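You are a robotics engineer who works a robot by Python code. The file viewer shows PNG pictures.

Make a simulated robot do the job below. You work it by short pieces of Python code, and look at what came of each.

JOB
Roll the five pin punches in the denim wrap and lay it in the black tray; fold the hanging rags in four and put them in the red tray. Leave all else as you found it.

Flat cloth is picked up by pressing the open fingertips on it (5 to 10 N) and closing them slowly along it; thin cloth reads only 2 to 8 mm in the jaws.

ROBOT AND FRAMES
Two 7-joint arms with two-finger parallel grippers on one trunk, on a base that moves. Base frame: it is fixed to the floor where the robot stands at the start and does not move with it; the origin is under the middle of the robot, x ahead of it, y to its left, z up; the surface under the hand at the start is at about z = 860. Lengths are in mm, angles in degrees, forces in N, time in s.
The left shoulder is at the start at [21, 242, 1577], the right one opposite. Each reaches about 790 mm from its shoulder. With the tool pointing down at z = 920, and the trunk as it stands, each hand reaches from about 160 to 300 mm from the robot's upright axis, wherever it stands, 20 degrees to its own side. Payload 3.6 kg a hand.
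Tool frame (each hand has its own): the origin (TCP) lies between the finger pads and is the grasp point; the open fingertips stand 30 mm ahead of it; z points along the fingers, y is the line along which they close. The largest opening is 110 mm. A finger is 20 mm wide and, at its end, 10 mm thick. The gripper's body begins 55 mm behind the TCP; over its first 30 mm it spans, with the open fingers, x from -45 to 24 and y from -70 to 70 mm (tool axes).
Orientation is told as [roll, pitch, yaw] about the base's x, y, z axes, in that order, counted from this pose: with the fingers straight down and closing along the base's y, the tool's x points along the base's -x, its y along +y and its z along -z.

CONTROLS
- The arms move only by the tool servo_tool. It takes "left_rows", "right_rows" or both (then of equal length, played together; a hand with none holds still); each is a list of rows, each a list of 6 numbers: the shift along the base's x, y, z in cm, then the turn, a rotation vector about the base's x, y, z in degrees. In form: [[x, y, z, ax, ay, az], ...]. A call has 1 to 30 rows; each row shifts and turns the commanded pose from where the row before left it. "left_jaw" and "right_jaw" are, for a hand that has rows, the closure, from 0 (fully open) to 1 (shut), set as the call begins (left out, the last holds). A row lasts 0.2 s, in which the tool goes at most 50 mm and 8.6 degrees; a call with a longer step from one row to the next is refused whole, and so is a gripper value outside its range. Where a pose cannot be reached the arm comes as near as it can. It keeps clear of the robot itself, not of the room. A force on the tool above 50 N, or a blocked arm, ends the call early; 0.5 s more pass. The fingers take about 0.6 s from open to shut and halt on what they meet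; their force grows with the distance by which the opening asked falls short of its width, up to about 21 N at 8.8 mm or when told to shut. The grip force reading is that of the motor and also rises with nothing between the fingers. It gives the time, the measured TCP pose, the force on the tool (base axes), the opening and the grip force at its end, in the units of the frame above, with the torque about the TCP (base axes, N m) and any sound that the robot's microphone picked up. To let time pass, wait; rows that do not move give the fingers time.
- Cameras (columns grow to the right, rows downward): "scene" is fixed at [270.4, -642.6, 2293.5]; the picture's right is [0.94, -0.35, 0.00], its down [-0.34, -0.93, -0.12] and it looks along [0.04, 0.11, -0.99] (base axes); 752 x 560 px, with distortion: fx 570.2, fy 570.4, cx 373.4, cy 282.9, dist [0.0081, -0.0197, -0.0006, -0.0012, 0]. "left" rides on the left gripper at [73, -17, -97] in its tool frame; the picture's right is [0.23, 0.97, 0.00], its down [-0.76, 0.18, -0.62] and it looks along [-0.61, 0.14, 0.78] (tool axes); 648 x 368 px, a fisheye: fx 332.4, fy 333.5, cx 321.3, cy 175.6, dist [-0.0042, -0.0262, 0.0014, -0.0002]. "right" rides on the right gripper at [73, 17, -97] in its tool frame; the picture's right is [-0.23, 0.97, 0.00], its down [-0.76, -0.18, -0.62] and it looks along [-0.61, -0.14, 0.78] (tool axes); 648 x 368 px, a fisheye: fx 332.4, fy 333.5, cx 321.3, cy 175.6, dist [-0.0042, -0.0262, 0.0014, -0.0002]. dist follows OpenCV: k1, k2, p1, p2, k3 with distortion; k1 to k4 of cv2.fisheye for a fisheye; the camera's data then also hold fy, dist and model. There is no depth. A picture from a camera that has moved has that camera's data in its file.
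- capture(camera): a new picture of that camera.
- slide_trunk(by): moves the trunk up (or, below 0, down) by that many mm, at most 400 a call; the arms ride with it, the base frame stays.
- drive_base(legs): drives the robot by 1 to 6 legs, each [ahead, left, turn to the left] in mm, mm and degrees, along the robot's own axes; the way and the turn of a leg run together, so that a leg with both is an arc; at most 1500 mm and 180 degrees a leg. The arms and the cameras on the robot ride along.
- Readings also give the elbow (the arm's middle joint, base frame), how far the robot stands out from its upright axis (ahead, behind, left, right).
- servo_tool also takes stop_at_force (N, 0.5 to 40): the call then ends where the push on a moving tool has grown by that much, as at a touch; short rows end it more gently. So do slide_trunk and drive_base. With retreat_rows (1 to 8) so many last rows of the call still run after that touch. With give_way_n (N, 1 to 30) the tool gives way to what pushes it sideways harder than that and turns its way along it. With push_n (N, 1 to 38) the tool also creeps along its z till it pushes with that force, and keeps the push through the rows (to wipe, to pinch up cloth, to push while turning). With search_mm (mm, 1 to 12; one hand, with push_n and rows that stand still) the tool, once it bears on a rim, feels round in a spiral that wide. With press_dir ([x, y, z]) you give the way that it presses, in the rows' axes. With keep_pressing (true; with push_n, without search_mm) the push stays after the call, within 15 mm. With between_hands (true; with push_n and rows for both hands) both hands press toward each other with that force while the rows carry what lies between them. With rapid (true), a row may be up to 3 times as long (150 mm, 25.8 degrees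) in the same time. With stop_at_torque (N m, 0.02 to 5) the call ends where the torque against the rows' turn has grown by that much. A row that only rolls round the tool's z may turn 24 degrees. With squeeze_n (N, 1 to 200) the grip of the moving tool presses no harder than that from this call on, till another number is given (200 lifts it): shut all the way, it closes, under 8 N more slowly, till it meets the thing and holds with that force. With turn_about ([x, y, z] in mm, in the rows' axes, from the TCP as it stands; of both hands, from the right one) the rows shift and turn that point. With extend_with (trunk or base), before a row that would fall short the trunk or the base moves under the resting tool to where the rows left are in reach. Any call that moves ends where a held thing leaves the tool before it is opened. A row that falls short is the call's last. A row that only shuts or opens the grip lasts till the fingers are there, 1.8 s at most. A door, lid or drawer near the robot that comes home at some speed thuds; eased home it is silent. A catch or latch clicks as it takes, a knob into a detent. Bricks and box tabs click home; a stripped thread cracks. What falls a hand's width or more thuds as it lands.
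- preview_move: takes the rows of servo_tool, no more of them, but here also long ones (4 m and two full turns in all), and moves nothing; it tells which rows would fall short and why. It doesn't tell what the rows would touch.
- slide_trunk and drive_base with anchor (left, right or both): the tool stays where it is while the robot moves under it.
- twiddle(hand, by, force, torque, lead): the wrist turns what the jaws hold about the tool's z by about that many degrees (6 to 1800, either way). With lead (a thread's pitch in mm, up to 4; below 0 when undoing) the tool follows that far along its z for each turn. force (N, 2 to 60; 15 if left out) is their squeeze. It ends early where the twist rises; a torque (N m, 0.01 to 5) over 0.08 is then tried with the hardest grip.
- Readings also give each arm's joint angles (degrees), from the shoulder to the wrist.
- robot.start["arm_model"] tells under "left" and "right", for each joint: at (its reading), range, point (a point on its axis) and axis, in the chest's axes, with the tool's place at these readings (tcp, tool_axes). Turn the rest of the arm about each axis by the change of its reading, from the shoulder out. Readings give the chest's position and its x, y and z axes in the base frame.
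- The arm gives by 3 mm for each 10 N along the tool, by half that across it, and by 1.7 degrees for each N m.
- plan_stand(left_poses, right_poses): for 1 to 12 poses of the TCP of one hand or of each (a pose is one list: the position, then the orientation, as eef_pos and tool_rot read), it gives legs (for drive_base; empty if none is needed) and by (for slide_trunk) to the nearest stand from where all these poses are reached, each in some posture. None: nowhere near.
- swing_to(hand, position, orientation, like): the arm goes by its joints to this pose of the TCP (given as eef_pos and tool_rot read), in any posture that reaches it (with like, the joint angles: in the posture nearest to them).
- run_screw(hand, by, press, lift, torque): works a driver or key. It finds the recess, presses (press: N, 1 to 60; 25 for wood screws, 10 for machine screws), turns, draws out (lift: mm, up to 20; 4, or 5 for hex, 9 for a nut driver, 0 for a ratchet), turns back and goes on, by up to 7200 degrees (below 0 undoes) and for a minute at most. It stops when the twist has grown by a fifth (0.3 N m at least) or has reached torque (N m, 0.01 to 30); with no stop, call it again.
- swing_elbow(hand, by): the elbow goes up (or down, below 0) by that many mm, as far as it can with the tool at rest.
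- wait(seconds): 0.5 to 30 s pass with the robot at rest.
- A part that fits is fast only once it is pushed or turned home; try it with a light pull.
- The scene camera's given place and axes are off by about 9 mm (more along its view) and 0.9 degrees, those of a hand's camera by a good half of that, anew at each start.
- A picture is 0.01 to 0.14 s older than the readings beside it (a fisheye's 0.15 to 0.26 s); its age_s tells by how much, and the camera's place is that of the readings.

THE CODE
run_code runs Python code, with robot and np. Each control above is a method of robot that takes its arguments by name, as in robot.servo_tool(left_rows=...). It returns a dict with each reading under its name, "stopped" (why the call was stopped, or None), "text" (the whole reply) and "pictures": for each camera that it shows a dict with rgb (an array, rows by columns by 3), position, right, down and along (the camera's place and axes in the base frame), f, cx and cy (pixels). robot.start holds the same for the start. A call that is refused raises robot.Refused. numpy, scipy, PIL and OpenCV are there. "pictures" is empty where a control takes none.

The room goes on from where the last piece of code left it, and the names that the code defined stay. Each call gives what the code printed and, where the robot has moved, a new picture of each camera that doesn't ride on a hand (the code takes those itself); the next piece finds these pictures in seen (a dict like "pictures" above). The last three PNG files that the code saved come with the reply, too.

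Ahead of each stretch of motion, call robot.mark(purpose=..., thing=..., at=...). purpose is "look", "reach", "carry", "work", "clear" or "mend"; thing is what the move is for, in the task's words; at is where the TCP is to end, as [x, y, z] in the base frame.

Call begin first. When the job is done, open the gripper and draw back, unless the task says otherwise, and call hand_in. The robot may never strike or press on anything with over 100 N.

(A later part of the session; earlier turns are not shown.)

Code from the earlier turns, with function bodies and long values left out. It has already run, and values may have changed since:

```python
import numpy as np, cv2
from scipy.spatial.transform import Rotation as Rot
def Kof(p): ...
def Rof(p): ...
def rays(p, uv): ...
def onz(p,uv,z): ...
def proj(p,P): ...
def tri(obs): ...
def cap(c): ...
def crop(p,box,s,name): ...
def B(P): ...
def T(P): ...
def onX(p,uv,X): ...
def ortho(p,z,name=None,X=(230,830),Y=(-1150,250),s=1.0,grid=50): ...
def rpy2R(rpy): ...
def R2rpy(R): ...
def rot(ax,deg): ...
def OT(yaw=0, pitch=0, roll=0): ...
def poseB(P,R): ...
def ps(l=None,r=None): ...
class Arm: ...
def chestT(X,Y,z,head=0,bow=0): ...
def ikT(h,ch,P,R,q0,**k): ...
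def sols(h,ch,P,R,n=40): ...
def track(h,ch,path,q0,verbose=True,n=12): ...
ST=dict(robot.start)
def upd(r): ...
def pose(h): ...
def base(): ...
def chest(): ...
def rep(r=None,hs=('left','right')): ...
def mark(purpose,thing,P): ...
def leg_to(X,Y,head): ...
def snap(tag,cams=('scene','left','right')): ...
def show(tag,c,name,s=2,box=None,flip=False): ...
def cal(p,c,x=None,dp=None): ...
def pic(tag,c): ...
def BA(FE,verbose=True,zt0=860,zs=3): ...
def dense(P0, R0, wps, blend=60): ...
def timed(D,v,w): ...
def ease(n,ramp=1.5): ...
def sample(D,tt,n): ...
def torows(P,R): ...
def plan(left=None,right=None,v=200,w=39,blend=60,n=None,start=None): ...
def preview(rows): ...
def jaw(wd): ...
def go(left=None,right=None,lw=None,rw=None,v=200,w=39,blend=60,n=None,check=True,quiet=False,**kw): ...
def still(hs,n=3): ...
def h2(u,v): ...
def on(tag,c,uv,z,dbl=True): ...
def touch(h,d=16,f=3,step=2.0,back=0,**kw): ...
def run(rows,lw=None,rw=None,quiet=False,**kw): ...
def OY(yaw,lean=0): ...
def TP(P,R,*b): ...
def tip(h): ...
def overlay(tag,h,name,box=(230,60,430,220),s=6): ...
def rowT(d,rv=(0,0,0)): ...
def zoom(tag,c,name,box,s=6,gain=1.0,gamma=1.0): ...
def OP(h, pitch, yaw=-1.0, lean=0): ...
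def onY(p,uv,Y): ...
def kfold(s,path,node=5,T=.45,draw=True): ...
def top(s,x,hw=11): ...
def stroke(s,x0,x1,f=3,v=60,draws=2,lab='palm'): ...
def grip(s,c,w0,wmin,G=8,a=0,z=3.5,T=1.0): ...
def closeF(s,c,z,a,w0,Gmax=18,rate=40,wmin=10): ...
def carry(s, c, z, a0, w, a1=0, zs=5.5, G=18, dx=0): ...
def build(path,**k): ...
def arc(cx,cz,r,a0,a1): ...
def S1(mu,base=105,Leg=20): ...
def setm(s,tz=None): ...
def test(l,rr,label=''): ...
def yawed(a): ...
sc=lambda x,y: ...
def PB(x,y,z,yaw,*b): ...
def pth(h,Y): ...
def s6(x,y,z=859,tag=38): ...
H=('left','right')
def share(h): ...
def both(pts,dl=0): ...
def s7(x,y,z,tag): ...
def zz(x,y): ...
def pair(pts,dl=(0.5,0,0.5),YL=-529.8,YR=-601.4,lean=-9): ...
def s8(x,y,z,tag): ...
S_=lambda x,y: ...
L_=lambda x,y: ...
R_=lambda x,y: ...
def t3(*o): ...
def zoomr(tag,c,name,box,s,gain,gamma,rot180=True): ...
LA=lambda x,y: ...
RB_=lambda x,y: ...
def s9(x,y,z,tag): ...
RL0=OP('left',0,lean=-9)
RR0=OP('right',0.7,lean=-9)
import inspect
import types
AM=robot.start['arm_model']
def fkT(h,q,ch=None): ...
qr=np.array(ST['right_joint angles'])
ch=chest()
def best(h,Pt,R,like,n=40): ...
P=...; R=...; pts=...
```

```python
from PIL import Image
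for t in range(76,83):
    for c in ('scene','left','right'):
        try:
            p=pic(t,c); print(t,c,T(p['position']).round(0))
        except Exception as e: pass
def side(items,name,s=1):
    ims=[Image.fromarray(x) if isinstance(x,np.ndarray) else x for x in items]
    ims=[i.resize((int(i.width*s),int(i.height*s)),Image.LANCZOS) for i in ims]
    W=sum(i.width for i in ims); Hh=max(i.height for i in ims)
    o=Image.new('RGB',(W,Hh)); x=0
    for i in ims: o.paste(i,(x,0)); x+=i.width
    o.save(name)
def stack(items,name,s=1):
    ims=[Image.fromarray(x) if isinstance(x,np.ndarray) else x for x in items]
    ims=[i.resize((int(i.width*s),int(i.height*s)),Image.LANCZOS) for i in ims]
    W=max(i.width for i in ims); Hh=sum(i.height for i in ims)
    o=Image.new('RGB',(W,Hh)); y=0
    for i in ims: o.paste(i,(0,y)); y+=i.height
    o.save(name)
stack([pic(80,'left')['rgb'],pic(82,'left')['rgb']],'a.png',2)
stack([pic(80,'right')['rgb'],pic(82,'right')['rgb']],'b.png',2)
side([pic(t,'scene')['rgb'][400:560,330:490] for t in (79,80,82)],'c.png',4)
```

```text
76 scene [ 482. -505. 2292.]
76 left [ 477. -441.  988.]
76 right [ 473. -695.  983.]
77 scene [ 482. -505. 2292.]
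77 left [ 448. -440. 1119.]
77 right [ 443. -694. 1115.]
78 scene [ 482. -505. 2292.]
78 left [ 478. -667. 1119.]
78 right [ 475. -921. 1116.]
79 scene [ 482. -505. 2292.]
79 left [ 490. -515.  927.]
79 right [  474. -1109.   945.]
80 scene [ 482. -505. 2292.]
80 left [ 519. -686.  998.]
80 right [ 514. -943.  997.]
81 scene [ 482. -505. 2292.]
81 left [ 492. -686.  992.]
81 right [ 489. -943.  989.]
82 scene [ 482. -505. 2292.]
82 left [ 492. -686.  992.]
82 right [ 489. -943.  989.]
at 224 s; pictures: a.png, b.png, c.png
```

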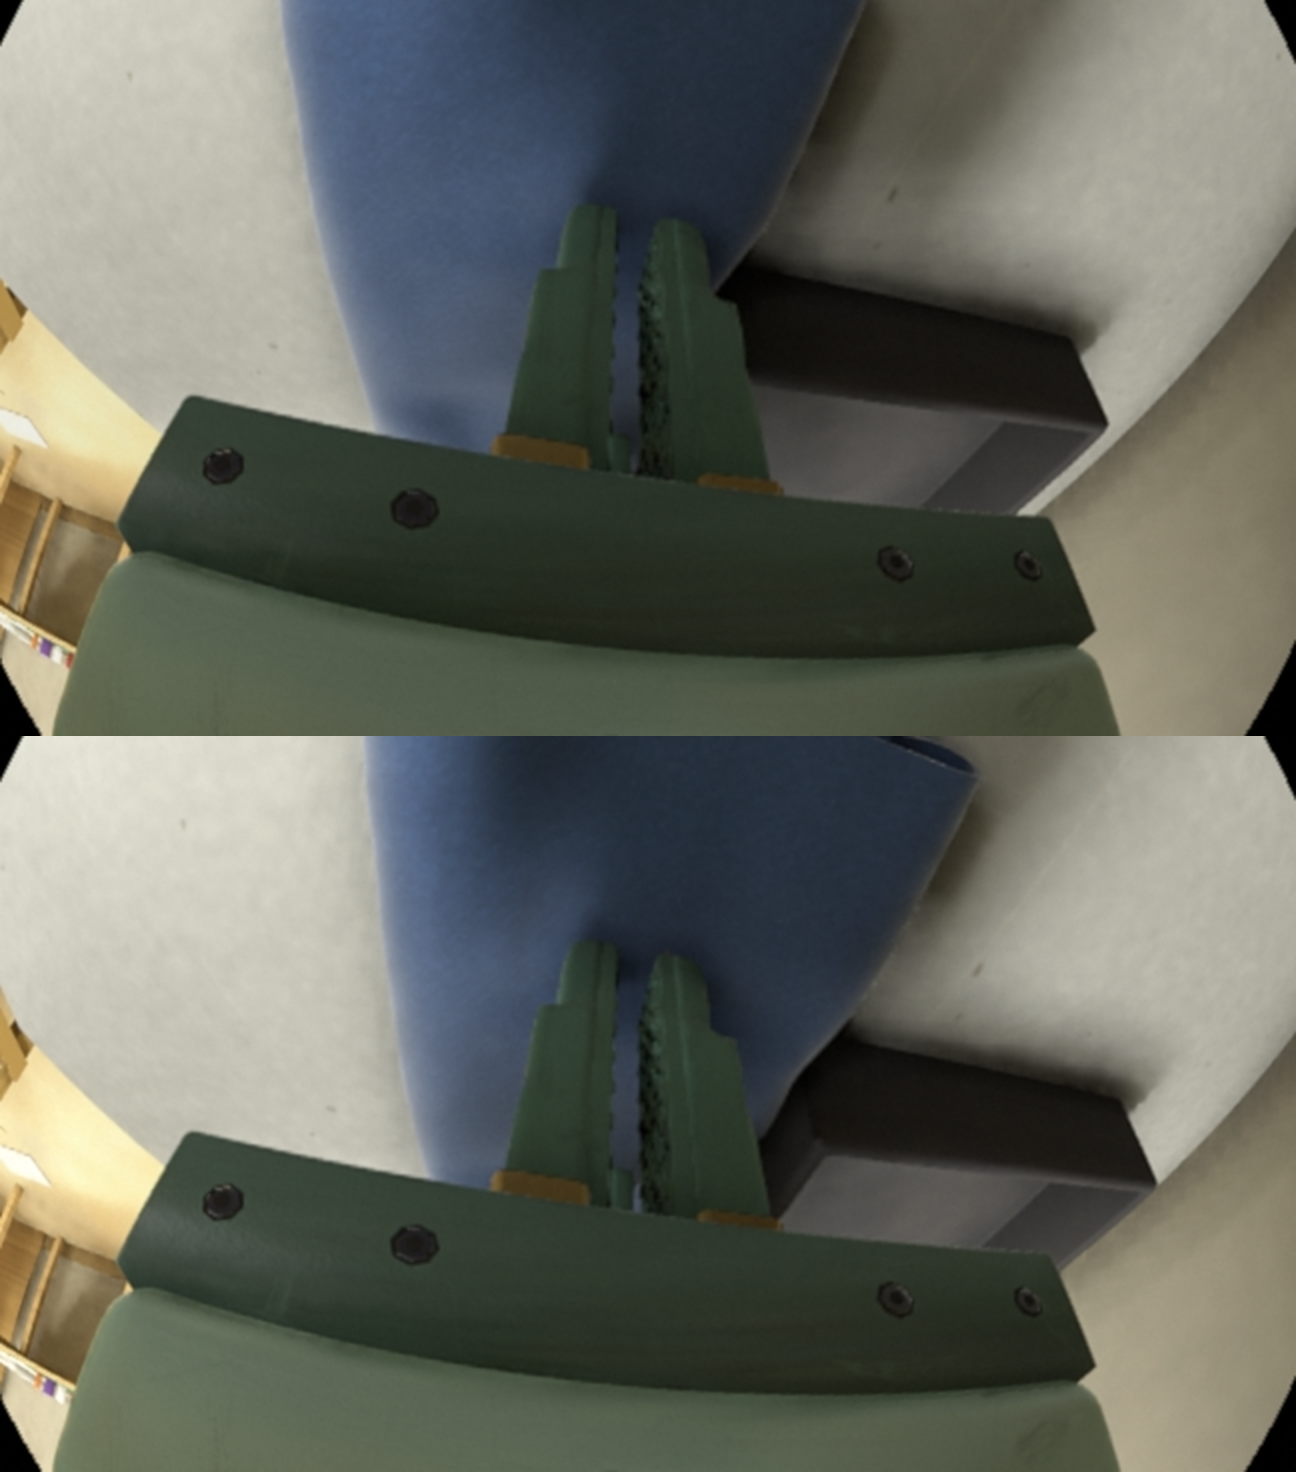

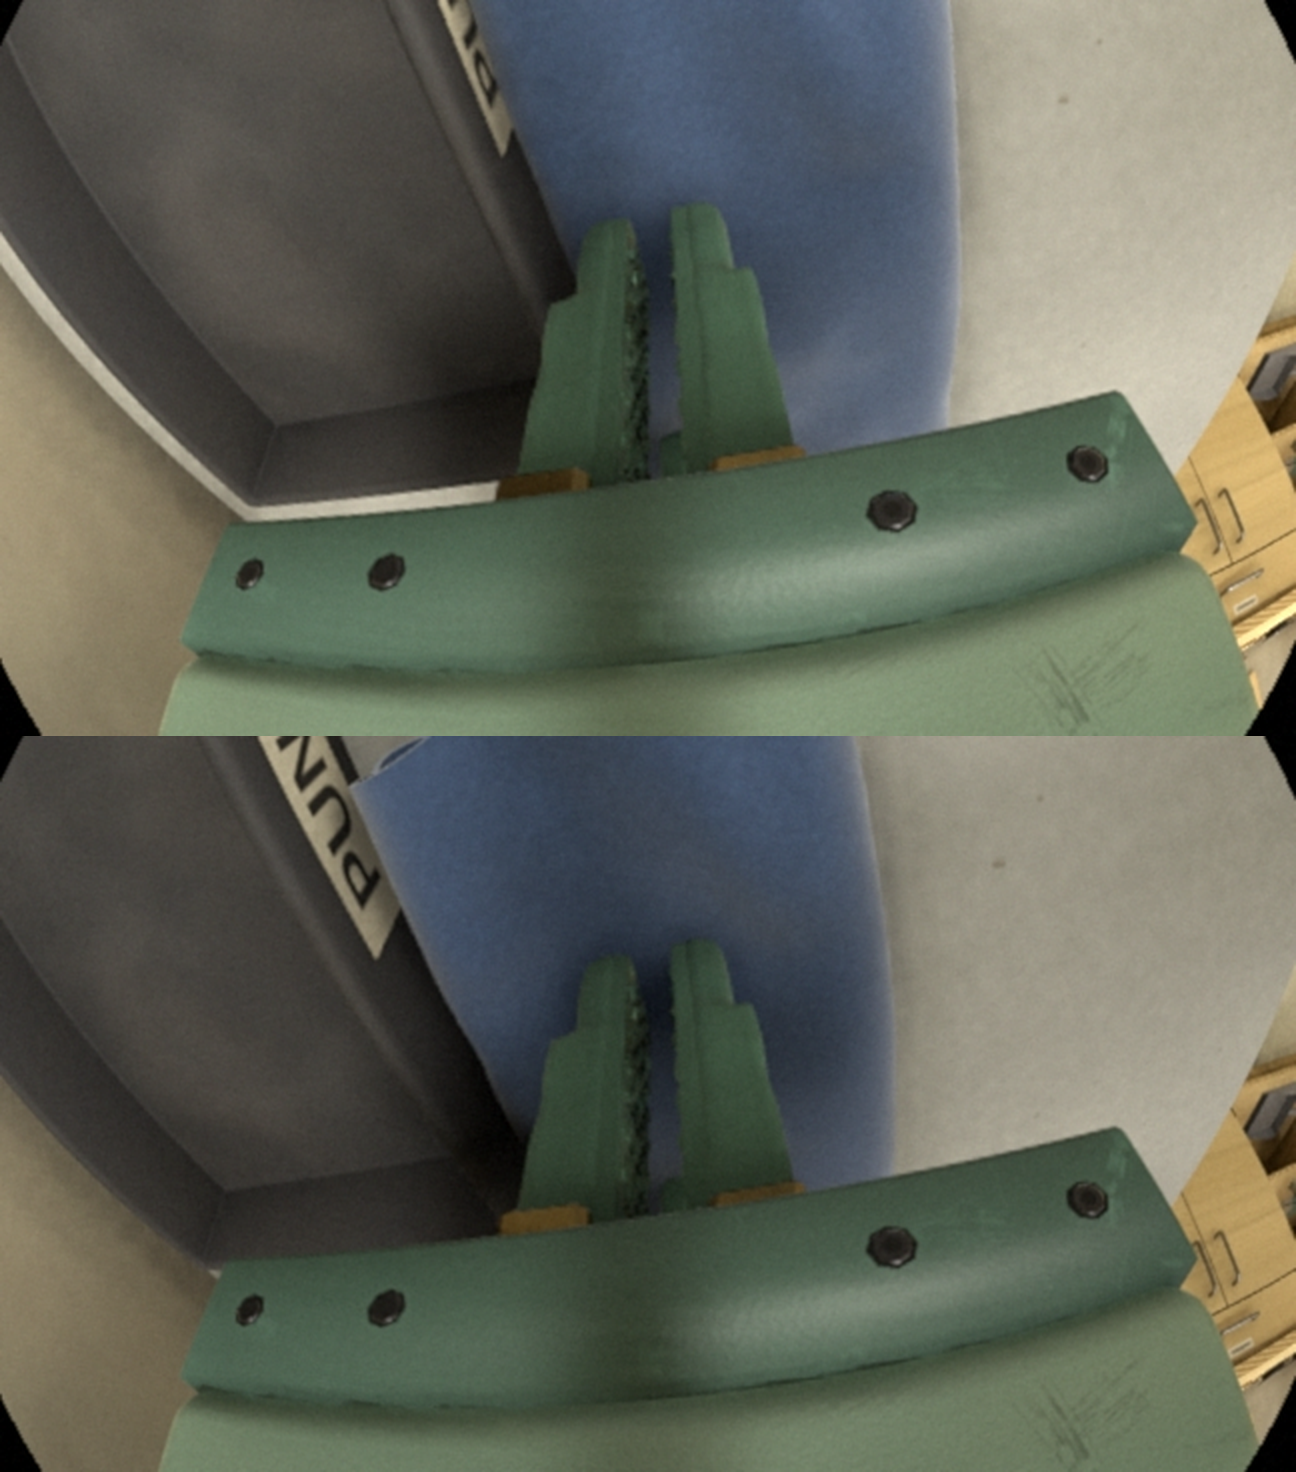

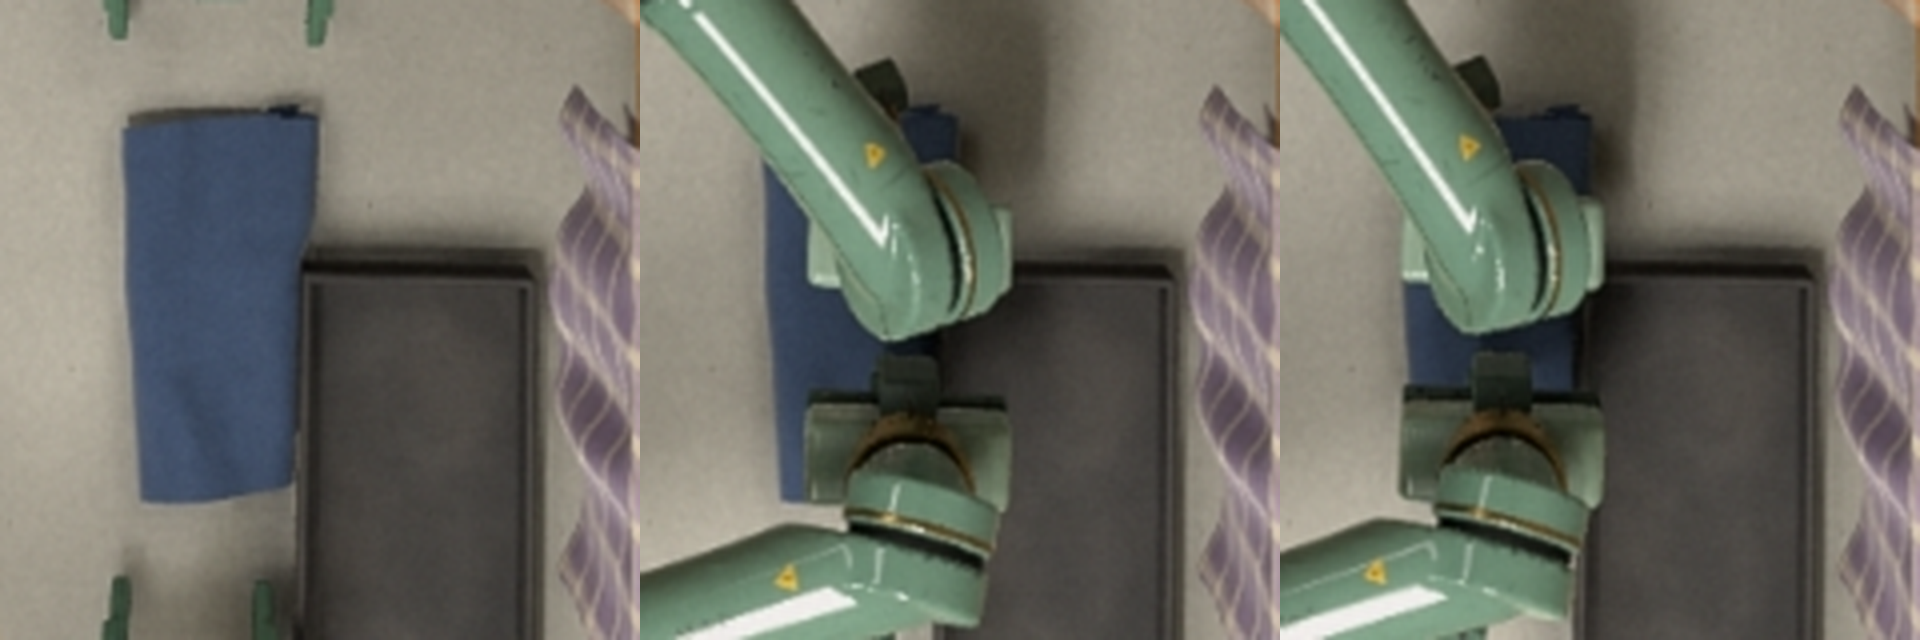

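```python
stack([pic(79,'left')['rgb'],pic(79,'right')['rgb']],'a.png',2)
for t,uv in [(80,(297,100)),(80,(345,330)),(82,(372,100)),(82,(400,330))]:
    print(t,on(t,'left',[uv],868))
for t,uv in [(80,(955,100)),(80,(955,330)),(82,(872,100)),(82,(890,330))]:
    print(t,on(t,'right',[uv],868))
print(on(82,'left',[(975,40),(850,290)],868),on(80,'left',[(865,5),(770,220)],868))
print(on(82,'right',[(352,48),(450,270)],868),on(80,'right',[(478,5),(560,220)],868))
```

```text
80 [[ 447.1 -760.2  868. ]]
80 [[ 452.  -838.6  868. ]]
82 [[ 442.6 -755.   868. ]]
82 [[ 446.1 -827.5  868. ]]
80 [[ 454.3 -869.4  868. ]]
80 [[ 449.  -790.8  868. ]]
82 [[ 452.3 -876.9  868. ]]
82 [[ 448.4 -806.1  868. ]]
[[ 562.8 -712.9  868. ]
 [ 563.  -785.4  868. ]] [[ 566.5 -715.7  868. ]
 [ 564.1 -773.8  868. ]]
[[ 549.5 -916.6  868. ]
 [ 553.5 -857.5  868. ]] [[ 549.8 -913.4  868. ]
 [ 550.6 -858.   868. ]]
at 224 s; pictures: a.png
```

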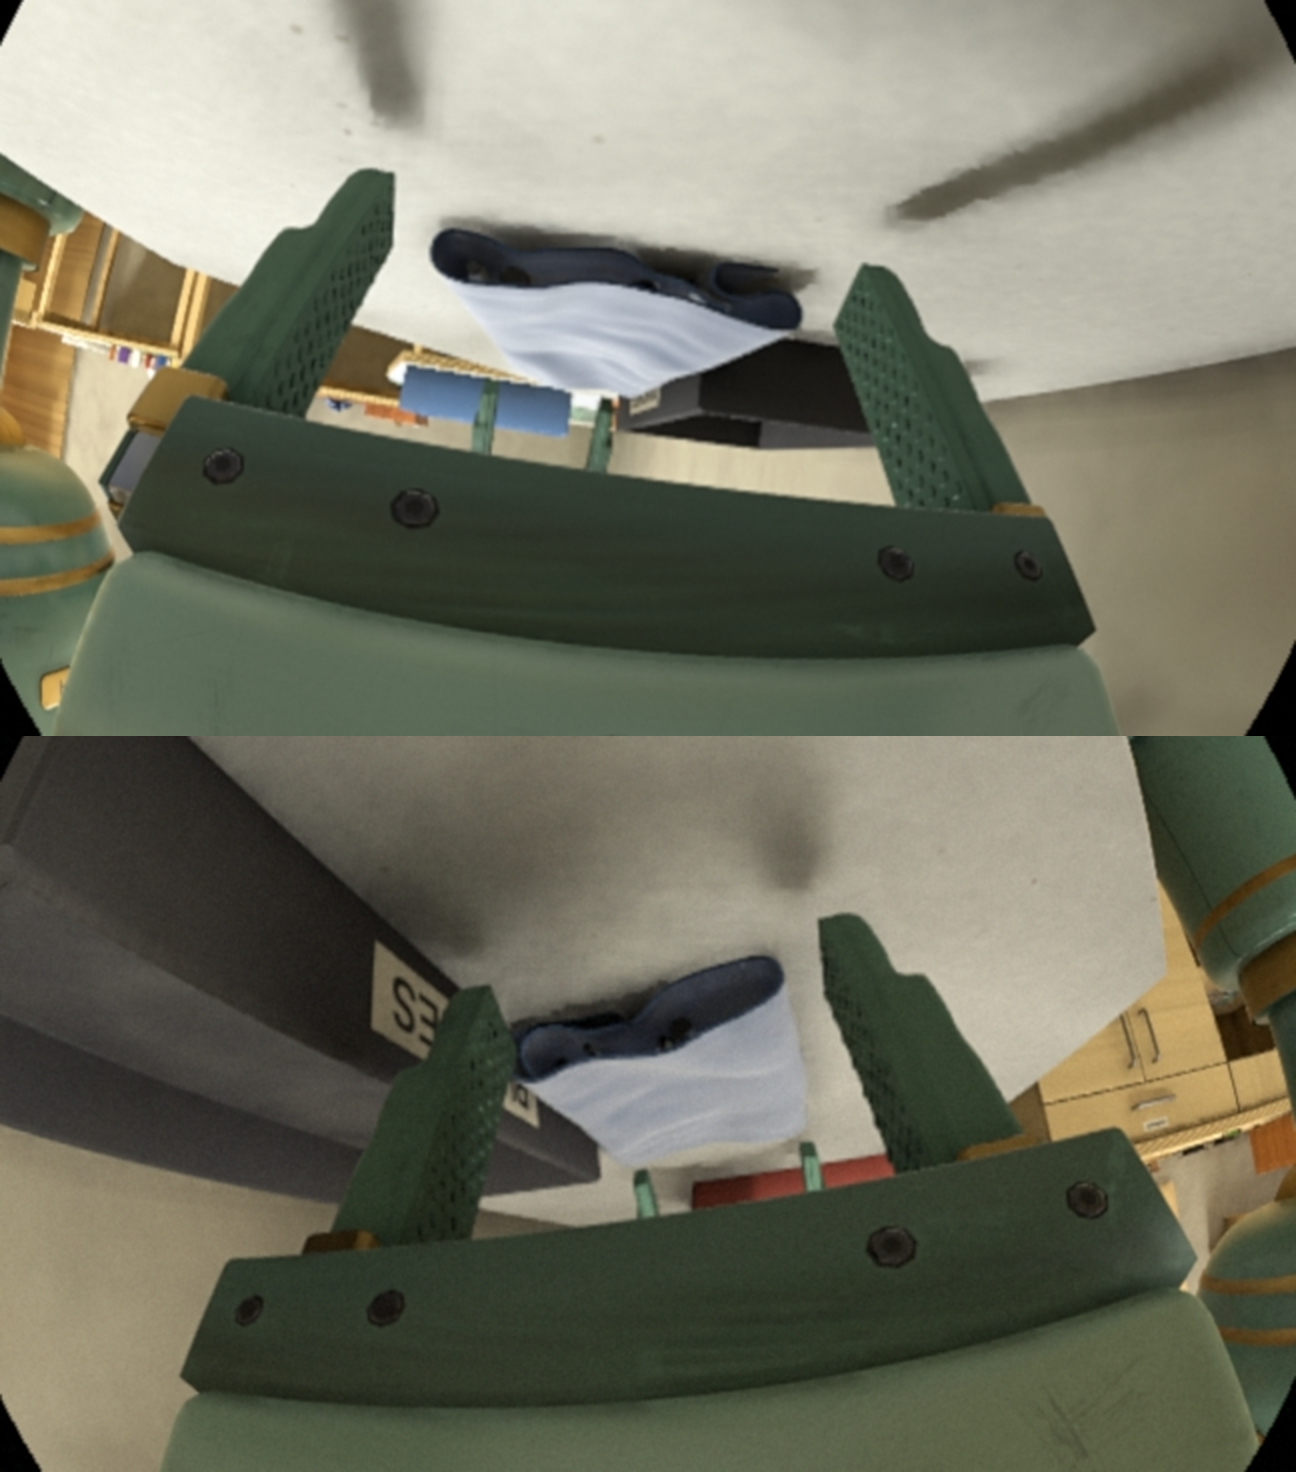

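```python
def elbowrange(h,Pt,R,ch=None,n=80):
    ch=ch or chest()
    s=sols(h,ch,TP(Pt,R)[0],R,n=n)
    f=[x for x in s if x[0][5]>0 and x[0][4]>0] if h=='right' else [x for x in s if x[0][5]<0]
    f.sort(key=lambda x:x[0][1])
    return f[-1] if f else None
for Y in (-851,-890):
  for dz in (0,60,-60):
    c=(chest()[0]+np.array([0,0,dz]),chest()[1])
    for X in (540,470,400):
        print(Y,dz,X,elbowrange('right',(X,Y,870),RR0,c))
for Y in (-851,-890):
    rows=plan(right=[TP((503,-851.5,885),RR0),TP((530,Y,885),RR0),TP((530,Y,872),RR0),TP((400,Y,872),RR0)],v=100,blend=0)
    print(preview(rows))
```

```text
-851 0 540 (array([ 29.4,  -6.9, -24.2,  60.1, 162. , 102.5,  83.2]), array([  279.8, -1002. ,  1125.7]))
-851 0 470 (array([ 18.3,   0.4, -33. ,  80.5, 162. , 109.4,  88.8]), array([  225.8, -1037.6,  1094.2]))
-851 0 400 (array([  4.7,  -0.2, -31.1,  95.3, 151.4, 114.9,  85.2]), array([  154.7, -1035.4,  1076. ]))
-851 60 540 (array([ 32.1, -12.9, -13.1,  40.2, 160.7,  83.8,  83.2]), array([ 290.8, -975.3, 1199.8]))
-851 60 470 (array([ 16.8,  -5.4, -26. ,  66.4, 162. ,  94.5,  87.6]), array([  219.1, -1009.4,  1154.4]))
-851 60 400 (array([  6.6,   1.3, -34.1,  82.5, 162. ,  97.7,  94.2]), array([  163.9, -1042.4,  1137.1]))
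-851 -60 540 (array([ 31.4,  -2.1, -30.5,  72.5, 162. , 117.1,  83. ]), array([  289.1, -1025. ,  1068.5]))
-851 -60 470 (array([ 22.6,   5.1, -38. ,  91.1, 162. , 122.8,  89.6]), array([  246. , -1060.9,  1042.7]))
-851 -60 400 (array([ 15.6,  11.4, -44.8, 105.5, 161.3, 124.9,  97.6]), array([  208.1, -1092.7,  1030.5]))
-890 0 540 (array([ 27.3,  -3. , -21.6,  64.7, 162. , 105.4,  78.5]), array([  271.9, -1024.1,  1117.6]))
-890 0 470 (array([ 16. ,   3.7, -28.7,  84.3, 162. , 111.4,  83.6]), array([  214.9, -1057.5,  1089.9]))
-890 0 400 (array([  5.5,   8.3, -32.5,  98.9, 159.5, 113.9,  87.9]), array([  158.7, -1081. ,  1077.5]))
-890 60 540 (array([ 29.2,  -8.5, -12.9,  46.9, 162. ,  88. ,  78.6]), array([ 280.5, -999. , 1186.7]))
-890 60 470 (array([ 14.5,  -2.3, -21.9,  70.7, 161.9,  96.9,  82.1]), array([  208.6, -1027.9,  1148.7]))
-890 60 400 (array([  3.6,   3.7, -28.5,  86.3, 162. ,  99.3,  88. ]), array([  149.4, -1057.7,  1134.9]))
-890 -60 540 (array([ 29.5,   2. , -27.6,  76.6, 162. , 119.6,  78.5]), array([  281.5, -1048.4,  1062.1]))
-890 -60 470 (array([ 20.1,   8.8, -33.7,  94.7, 162. , 124.7,  84.6]), array([  234.6, -1083. ,  1039.1]))
-890 -60 400 (array([ 12.4,  15.2, -39.5, 109.1, 162. , 125.9,  92.6]), array([  192.3, -1115.5,  1029.8]))
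every row is in reach
every row is in reach
at 224 s; pictures: scene
```

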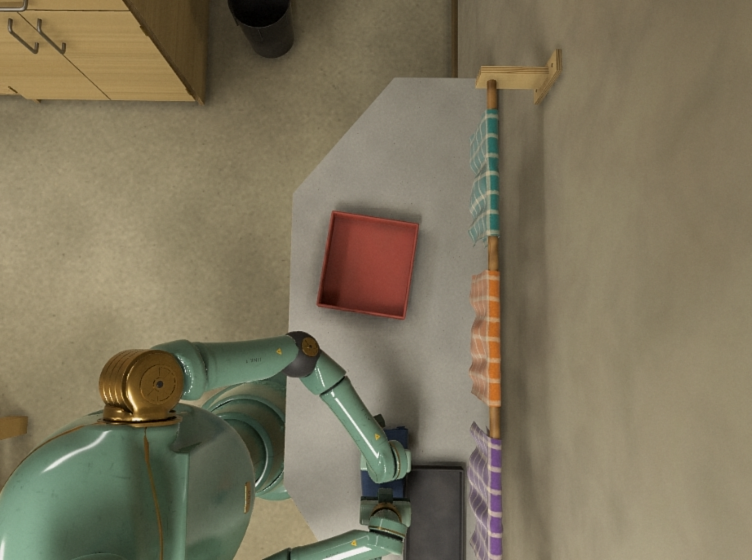

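```python
mark('mend','denim wrap',(530,-820,910))
r=go(left=[TP((512,-770,886),RL0),TP((531,-762,884),RL0)],right=[TP((512,-862,886),RR0),TP((530,-880,884),RR0)],v=100,blend=10)
print(ST['right_joint angles'])
r=robot.slide_trunk(by=-70,anchor='both'); upd(r); rep(r)
print(ST['right_joint angles'],ST['left_joint angles'],tip('left'),tip('right'),chest()[0])
```

```text
NOTE ['the right upper arm leant on something, up to 5 N', 'stops so far: 1']
left: P[ 531.  -757.5  914.4] z[-0.0, -0.16, -0.99] y[1.0, -0.02, 0.0] w=7.6 gf=0.0 F[-0.2  0.   0.3] q[45, 13, -68, 68, 77, -88, -17] el[334, -526, 1169]
right: P[ 529.9 -885.1  913.6] z[-0.01, 0.15, -0.99] y[-1.0, 0.02, 0.01] w=7.6 gf=0.1 F[ 0.   0.2 -0.1] q[24, -8, -15, 71, 150, 112, 72] el[254, -999, 1111]
t 225.4 base [  81.6 -808.9    0.1] chest [  92.7 -810.3 1386.3]
[23.6, -8.2, -15.0, 70.6, 150.4, 111.7, 72.1]
left: P[ 530.7 -757.3  914.3] z[-0.0, -0.16, -0.99] y[1.0, -0.02, 0.0] w=7.6 gf=0.1 F[-0.1  0.4 -0.3] q[50, 18, -67, 83, 85, -100, -4] el[353, -499, 1117]
right: P[ 529.5 -885.1  914.1] z[-0.0, 0.15, -0.99] y[-1.0, 0.02, 0.01] w=7.6 gf=0.1 F[-0.1  0.1  0.1] q[26, -3, -22, 86, 146, 132, 68] el[268, -1023, 1040]
t 227.2 base [  81.6 -808.9    0.1] chest [ 102.6 -810.1 1317. ]
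[26.1, -3.3, -21.7, 85.7, 145.6, 132.2, 68.2] [50.4, 17.6, -67.2, 83.1, 85.1, -100.5, -3.9] [ 530.7 -762.   884.7] [ 529.4 -880.6  884.5] [ 102.6 -810.1 1317. ]
at 227 s; pictures: scene
```

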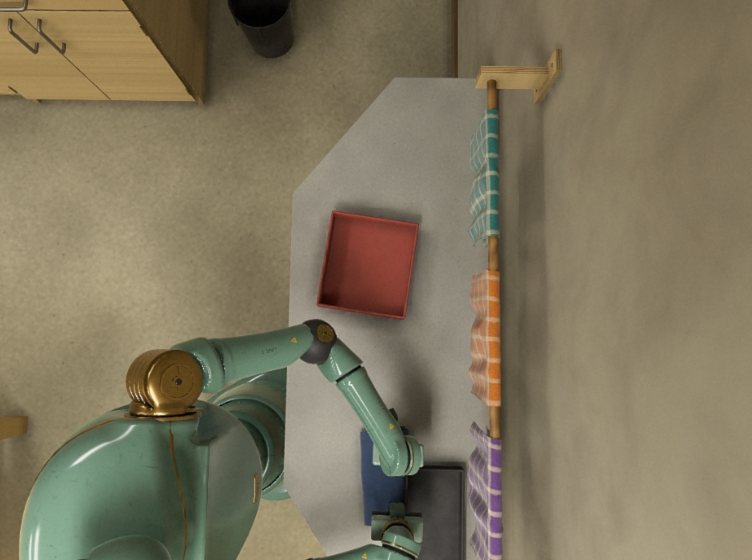

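```python
mark('mend','denim wrap',(485,-820,903))
rows={h:[rowT((0,0,-3))]+[rowT((0,0,0))]*3 for h in H}
r=run(rows,push_n=3.5,press_dir=[0,0,-1])
print(tip('left'),tip('right'))
snap(83)
stack([pic(83,'left')['rgb'],pic(83,'right')['rgb']],'a.png',2)
```

```text
NOTE ['stops so far: 1']
left: P[ 530.9 -757.4  906.5] z[-0.0, -0.16, -0.99] y[1.0, -0.01, 0.0] w=7.6 gf=0.1 F[ 0.1 -0.1  0.5] q[50, 17, -67, 82, 84, -99, -5] el[352, -501, 1114]
right: P[ 530.2 -885.3  906.6] z[-0.0, 0.15, -0.99] y[-1.0, 0.02, 0.01] w=7.6 gf=0.1 F[ 0.  -0.1  0.2] q[26, -4, -21, 84, 146, 130, 68] el[267, -1019, 1039]
t 228.3 base [  81.6 -808.9    0.1] chest [ 102.7 -810.1 1316.9]
[ 530.9 -762.   876.9] [ 530.1 -880.7  877. ]
at 228 s; pictures: scene, a.png
```

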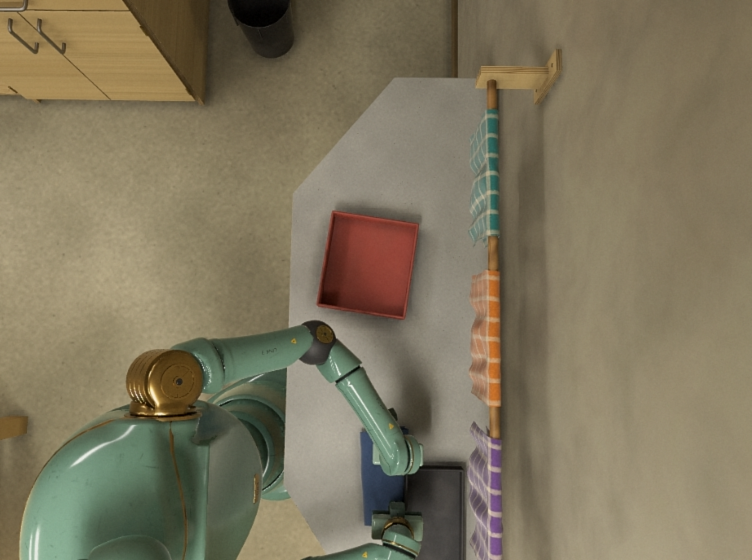

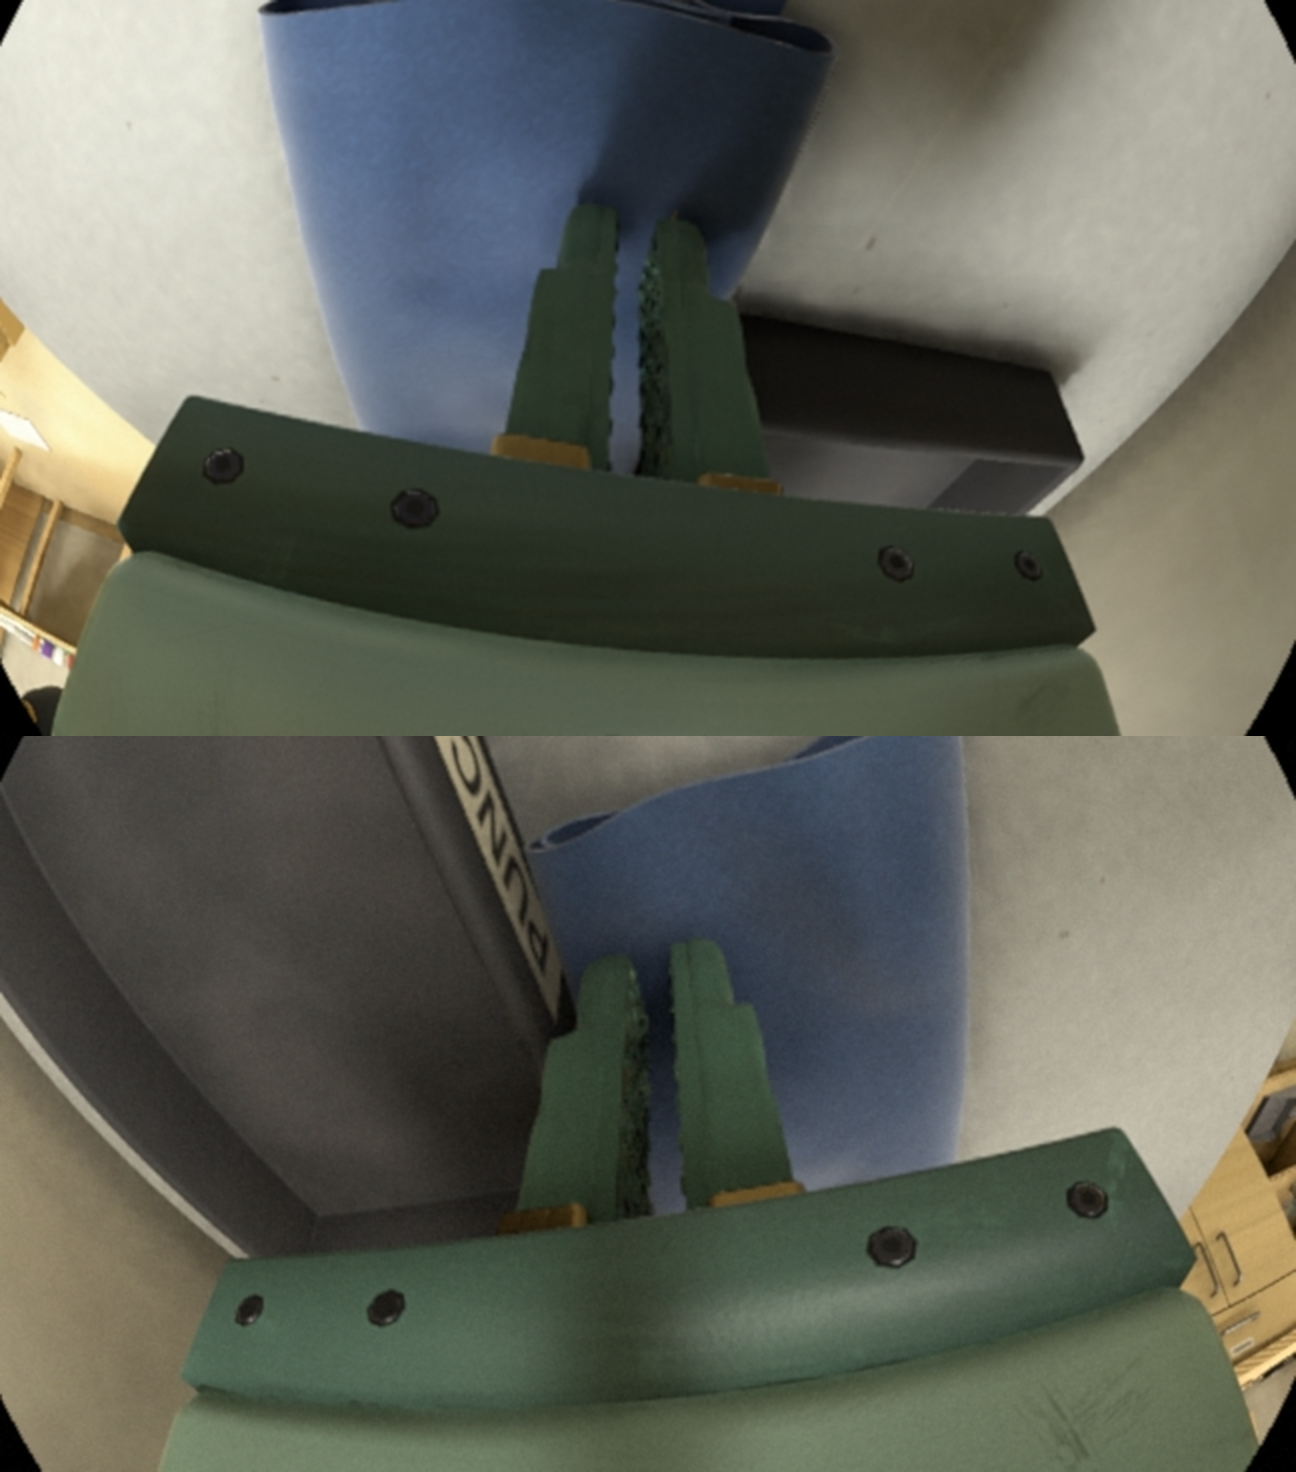

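```python
rows={h:[rowT((0,0,-1.5))]+[rowT((0,0,0))]*6 for h in H}
r=run(rows,push_n=3.5,press_dir=[0,0,-1])
print(tip('left'),tip('right'),share('left'),share('right'))
```

```text
NOTE ['stops so far: 1']
left: P[ 531.  -757.7  905.8] z[0.0, -0.16, -0.99] y[1.0, -0.01, 0.01] w=7.6 gf=0.5 F[0.4 0.4 4.4] q[50, 17, -67, 82, 84, -99, -5] el[351, -501, 1113]
right: P[ 529.8 -885.   901. ] z[-0.0, 0.15, -0.99] y[-1.0, 0.02, 0.01] w=7.6 gf=0.0 F[ 0.3 -0.5  3.5] q[25, -5, -20, 84, 146, 129, 68] el[264, -1017, 1039]
t 229.9 base [  81.6 -808.9    0.1] chest [ 102.3 -810.1 1317. ]
[ 531.1 -762.4  876.2] [ 529.6 -880.4  871.4] ('F', array([0.4, 0.4, 4.4]), 'load centre dX,dY', np.float64(8.2), np.float64(-0.9)) ('F', array([ 0.3, -0.5,  3.5]), 'load centre dX,dY', np.float64(-0.5), np.float64(-5.5))
at 230 s; pictures: scene
```

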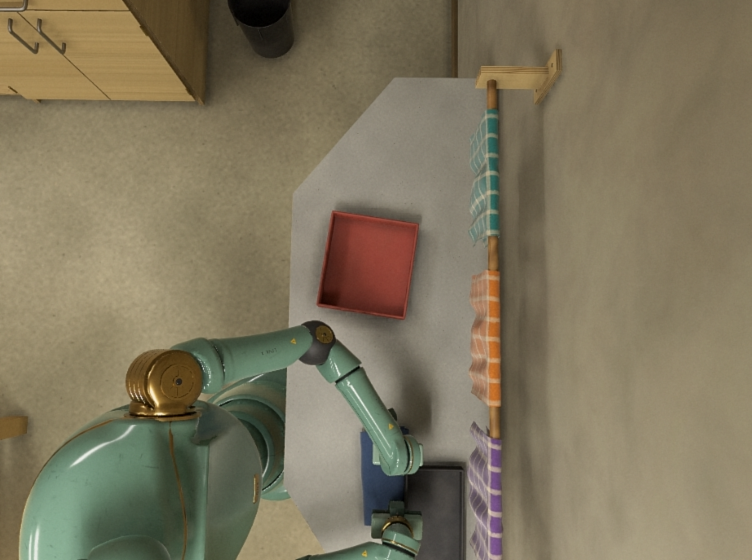

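```python
rows={h:[rowT((-3,0,0))]*8 for h in H}
r=run(rows,push_n=3.5,press_dir=[0,0,-1])
print(tip('left'),tip('right'),share('left'),share('right'))
snap(84)
stack([pic(84,'left')['rgb'],pic(84,'right')['rgb']],'a.png',2)
```

```text
NOTE ['stops so far: 1']
left: P[ 507.1 -757.   903.1] z[0.0, -0.16, -0.99] y[1.0, -0.01, 0.0] w=7.6 gf=0.0 F[ 0.6 -0.1  3.4] q[48, 19, -68, 88, 83, -100, -1] el[342, -490, 1107]
right: P[ 506.1 -884.9  899. ] z[-0.0, 0.15, -0.99] y[-1.0, 0.02, 0.01] w=7.6 gf=0.0 F[0.5 0.2 2.8] q[21, -4, -22, 90, 144, 131, 68] el[244, -1021, 1029]
t 231.9 base [  81.6 -808.9    0.1] chest [ 102.4 -810.  1317. ]
[ 507.1 -761.7  873.5] [ 506.1 -880.3  869.4] ('F', array([ 0.6, -0.1,  3.4]), 'load centre dX,dY', np.float64(5.9), np.float64(9.8)) ('F', array([0.5, 0.2, 2.8]), 'load centre dX,dY', np.float64(10.2), np.float64(-16.0))
at 232 s; pictures: scene, a.png
```

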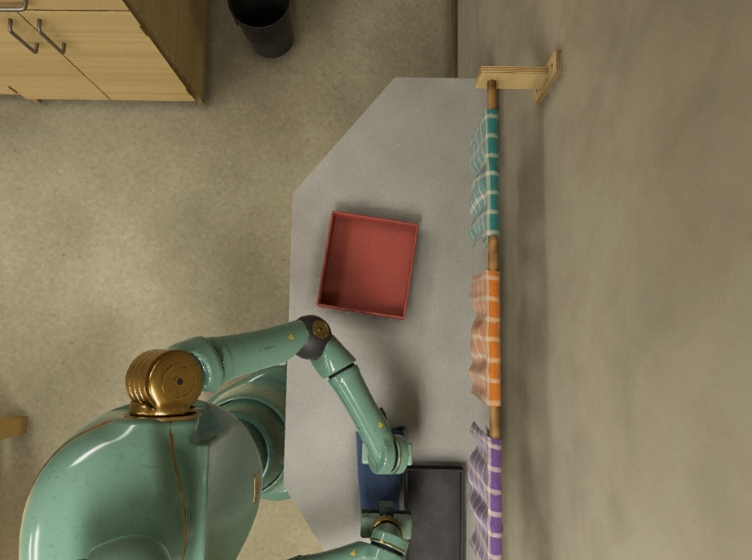

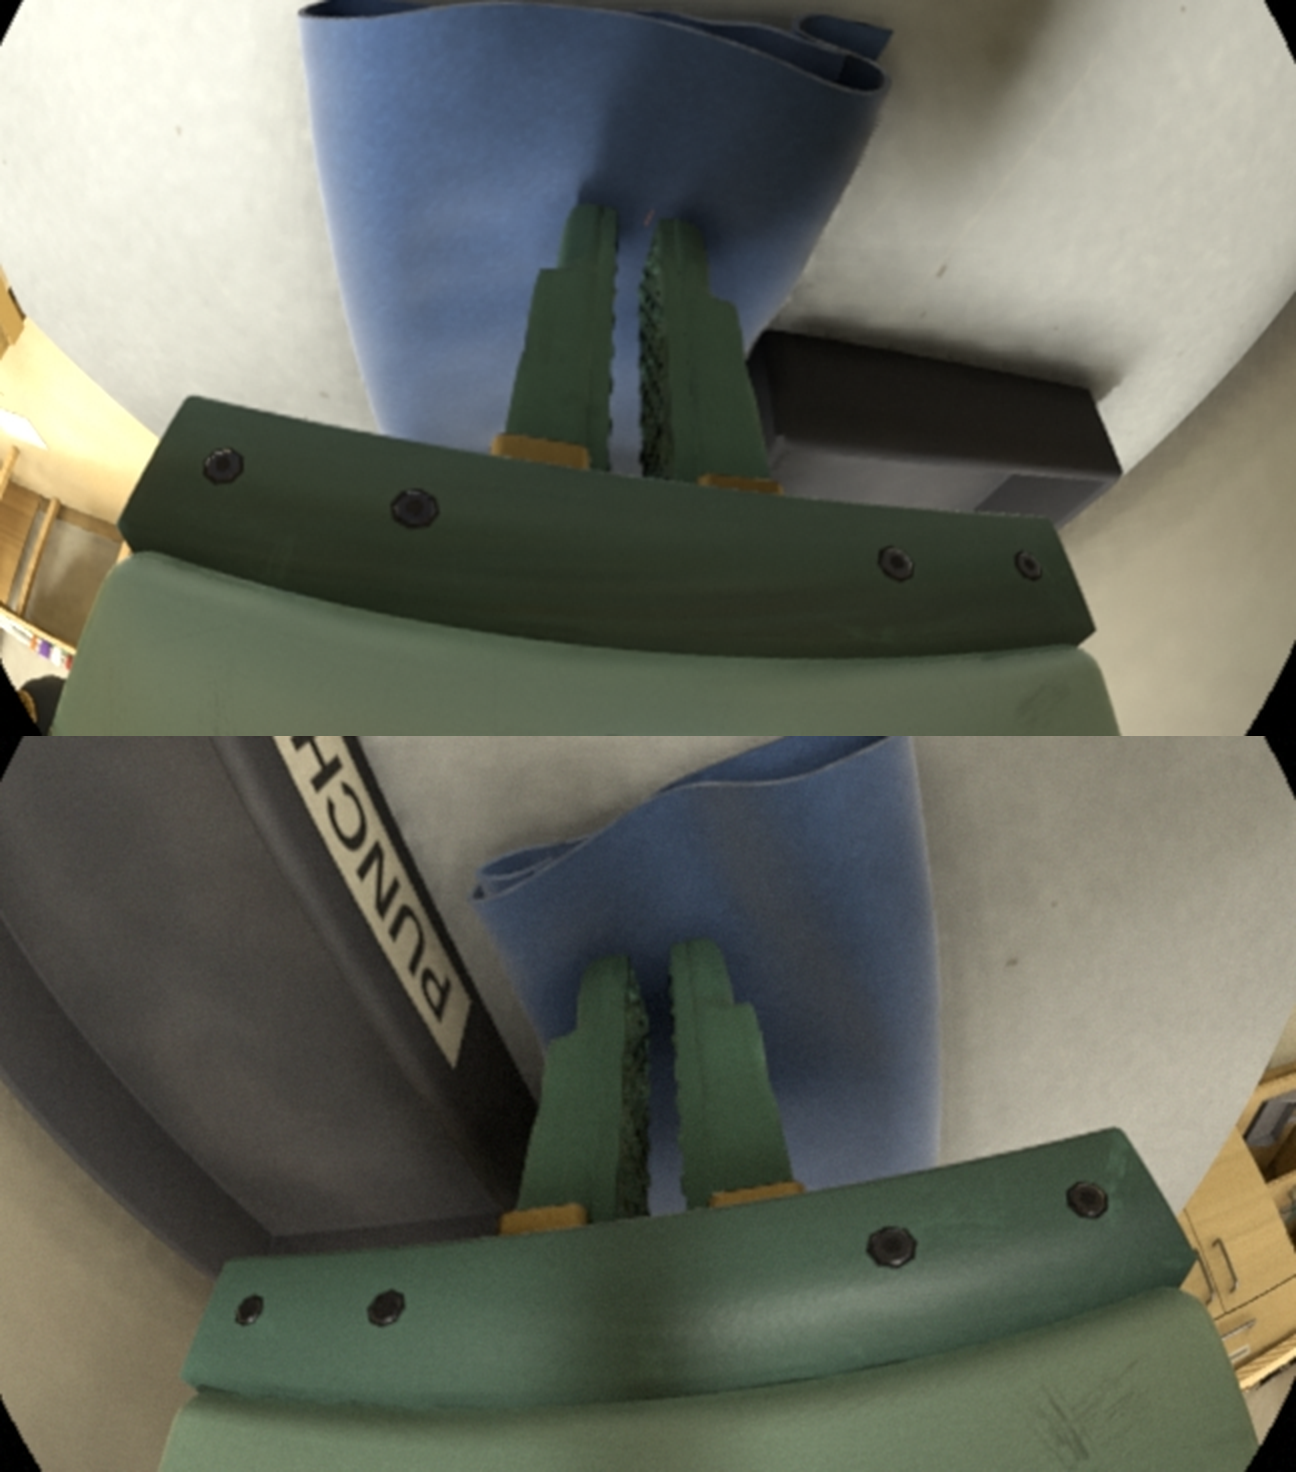

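```python
mark('mend','denim wrap',(465,-820,900))
rows={h:[rowT((-3.5,0,0))]*12 for h in H}
r=run(rows,push_n=3.5,press_dir=[0,0,-1])
print(tip('left'),tip('right'),share('left'),share('right'))
snap(85)
stack([pic(85,'left')['rgb'],pic(85,'right')['rgb']],'a.png',2)
side([pic(t,'scene')['rgb'][400:560,330:490] for t in (84,85)],'c.png',5)
```

```text
NOTE ['stops so far: 1']
left: P[ 465.1 -756.8  903. ] z[0.0, -0.16, -0.99] y[1.0, -0.01, 0.0] w=7.3 gf=0.1 F[ 0.8 -0.   3.2] q[45, 23, -71, 98, 81, -101, 6] el[328, -472, 1100]
right: P[ 463.7 -884.4  895.3] z[-0.0, 0.15, -0.99] y[-1.0, 0.02, 0.01] w=7.3 gf=0.1 F[ 1.  -0.1  1.7] q[14, -2, -24, 99, 142, 134, 69] el[208, -1030, 1015]
t 234.8 base [  81.6 -808.9    0.1] chest [ 102.7 -810.2 1317. ]
[ 465.1 -761.5  873.4] [ 463.6 -879.8  865.7] ('F', array([ 0.8, -0. ,  3.2]), 'load centre dX,dY', np.float64(-6.0), np.float64(2.0)) ('F', array([ 1. , -0.1,  1.7]), 'load centre dX,dY', np.float64(-9.4), np.float64(-7.1))
at 235 s; pictures: scene, a.png, c.png
```

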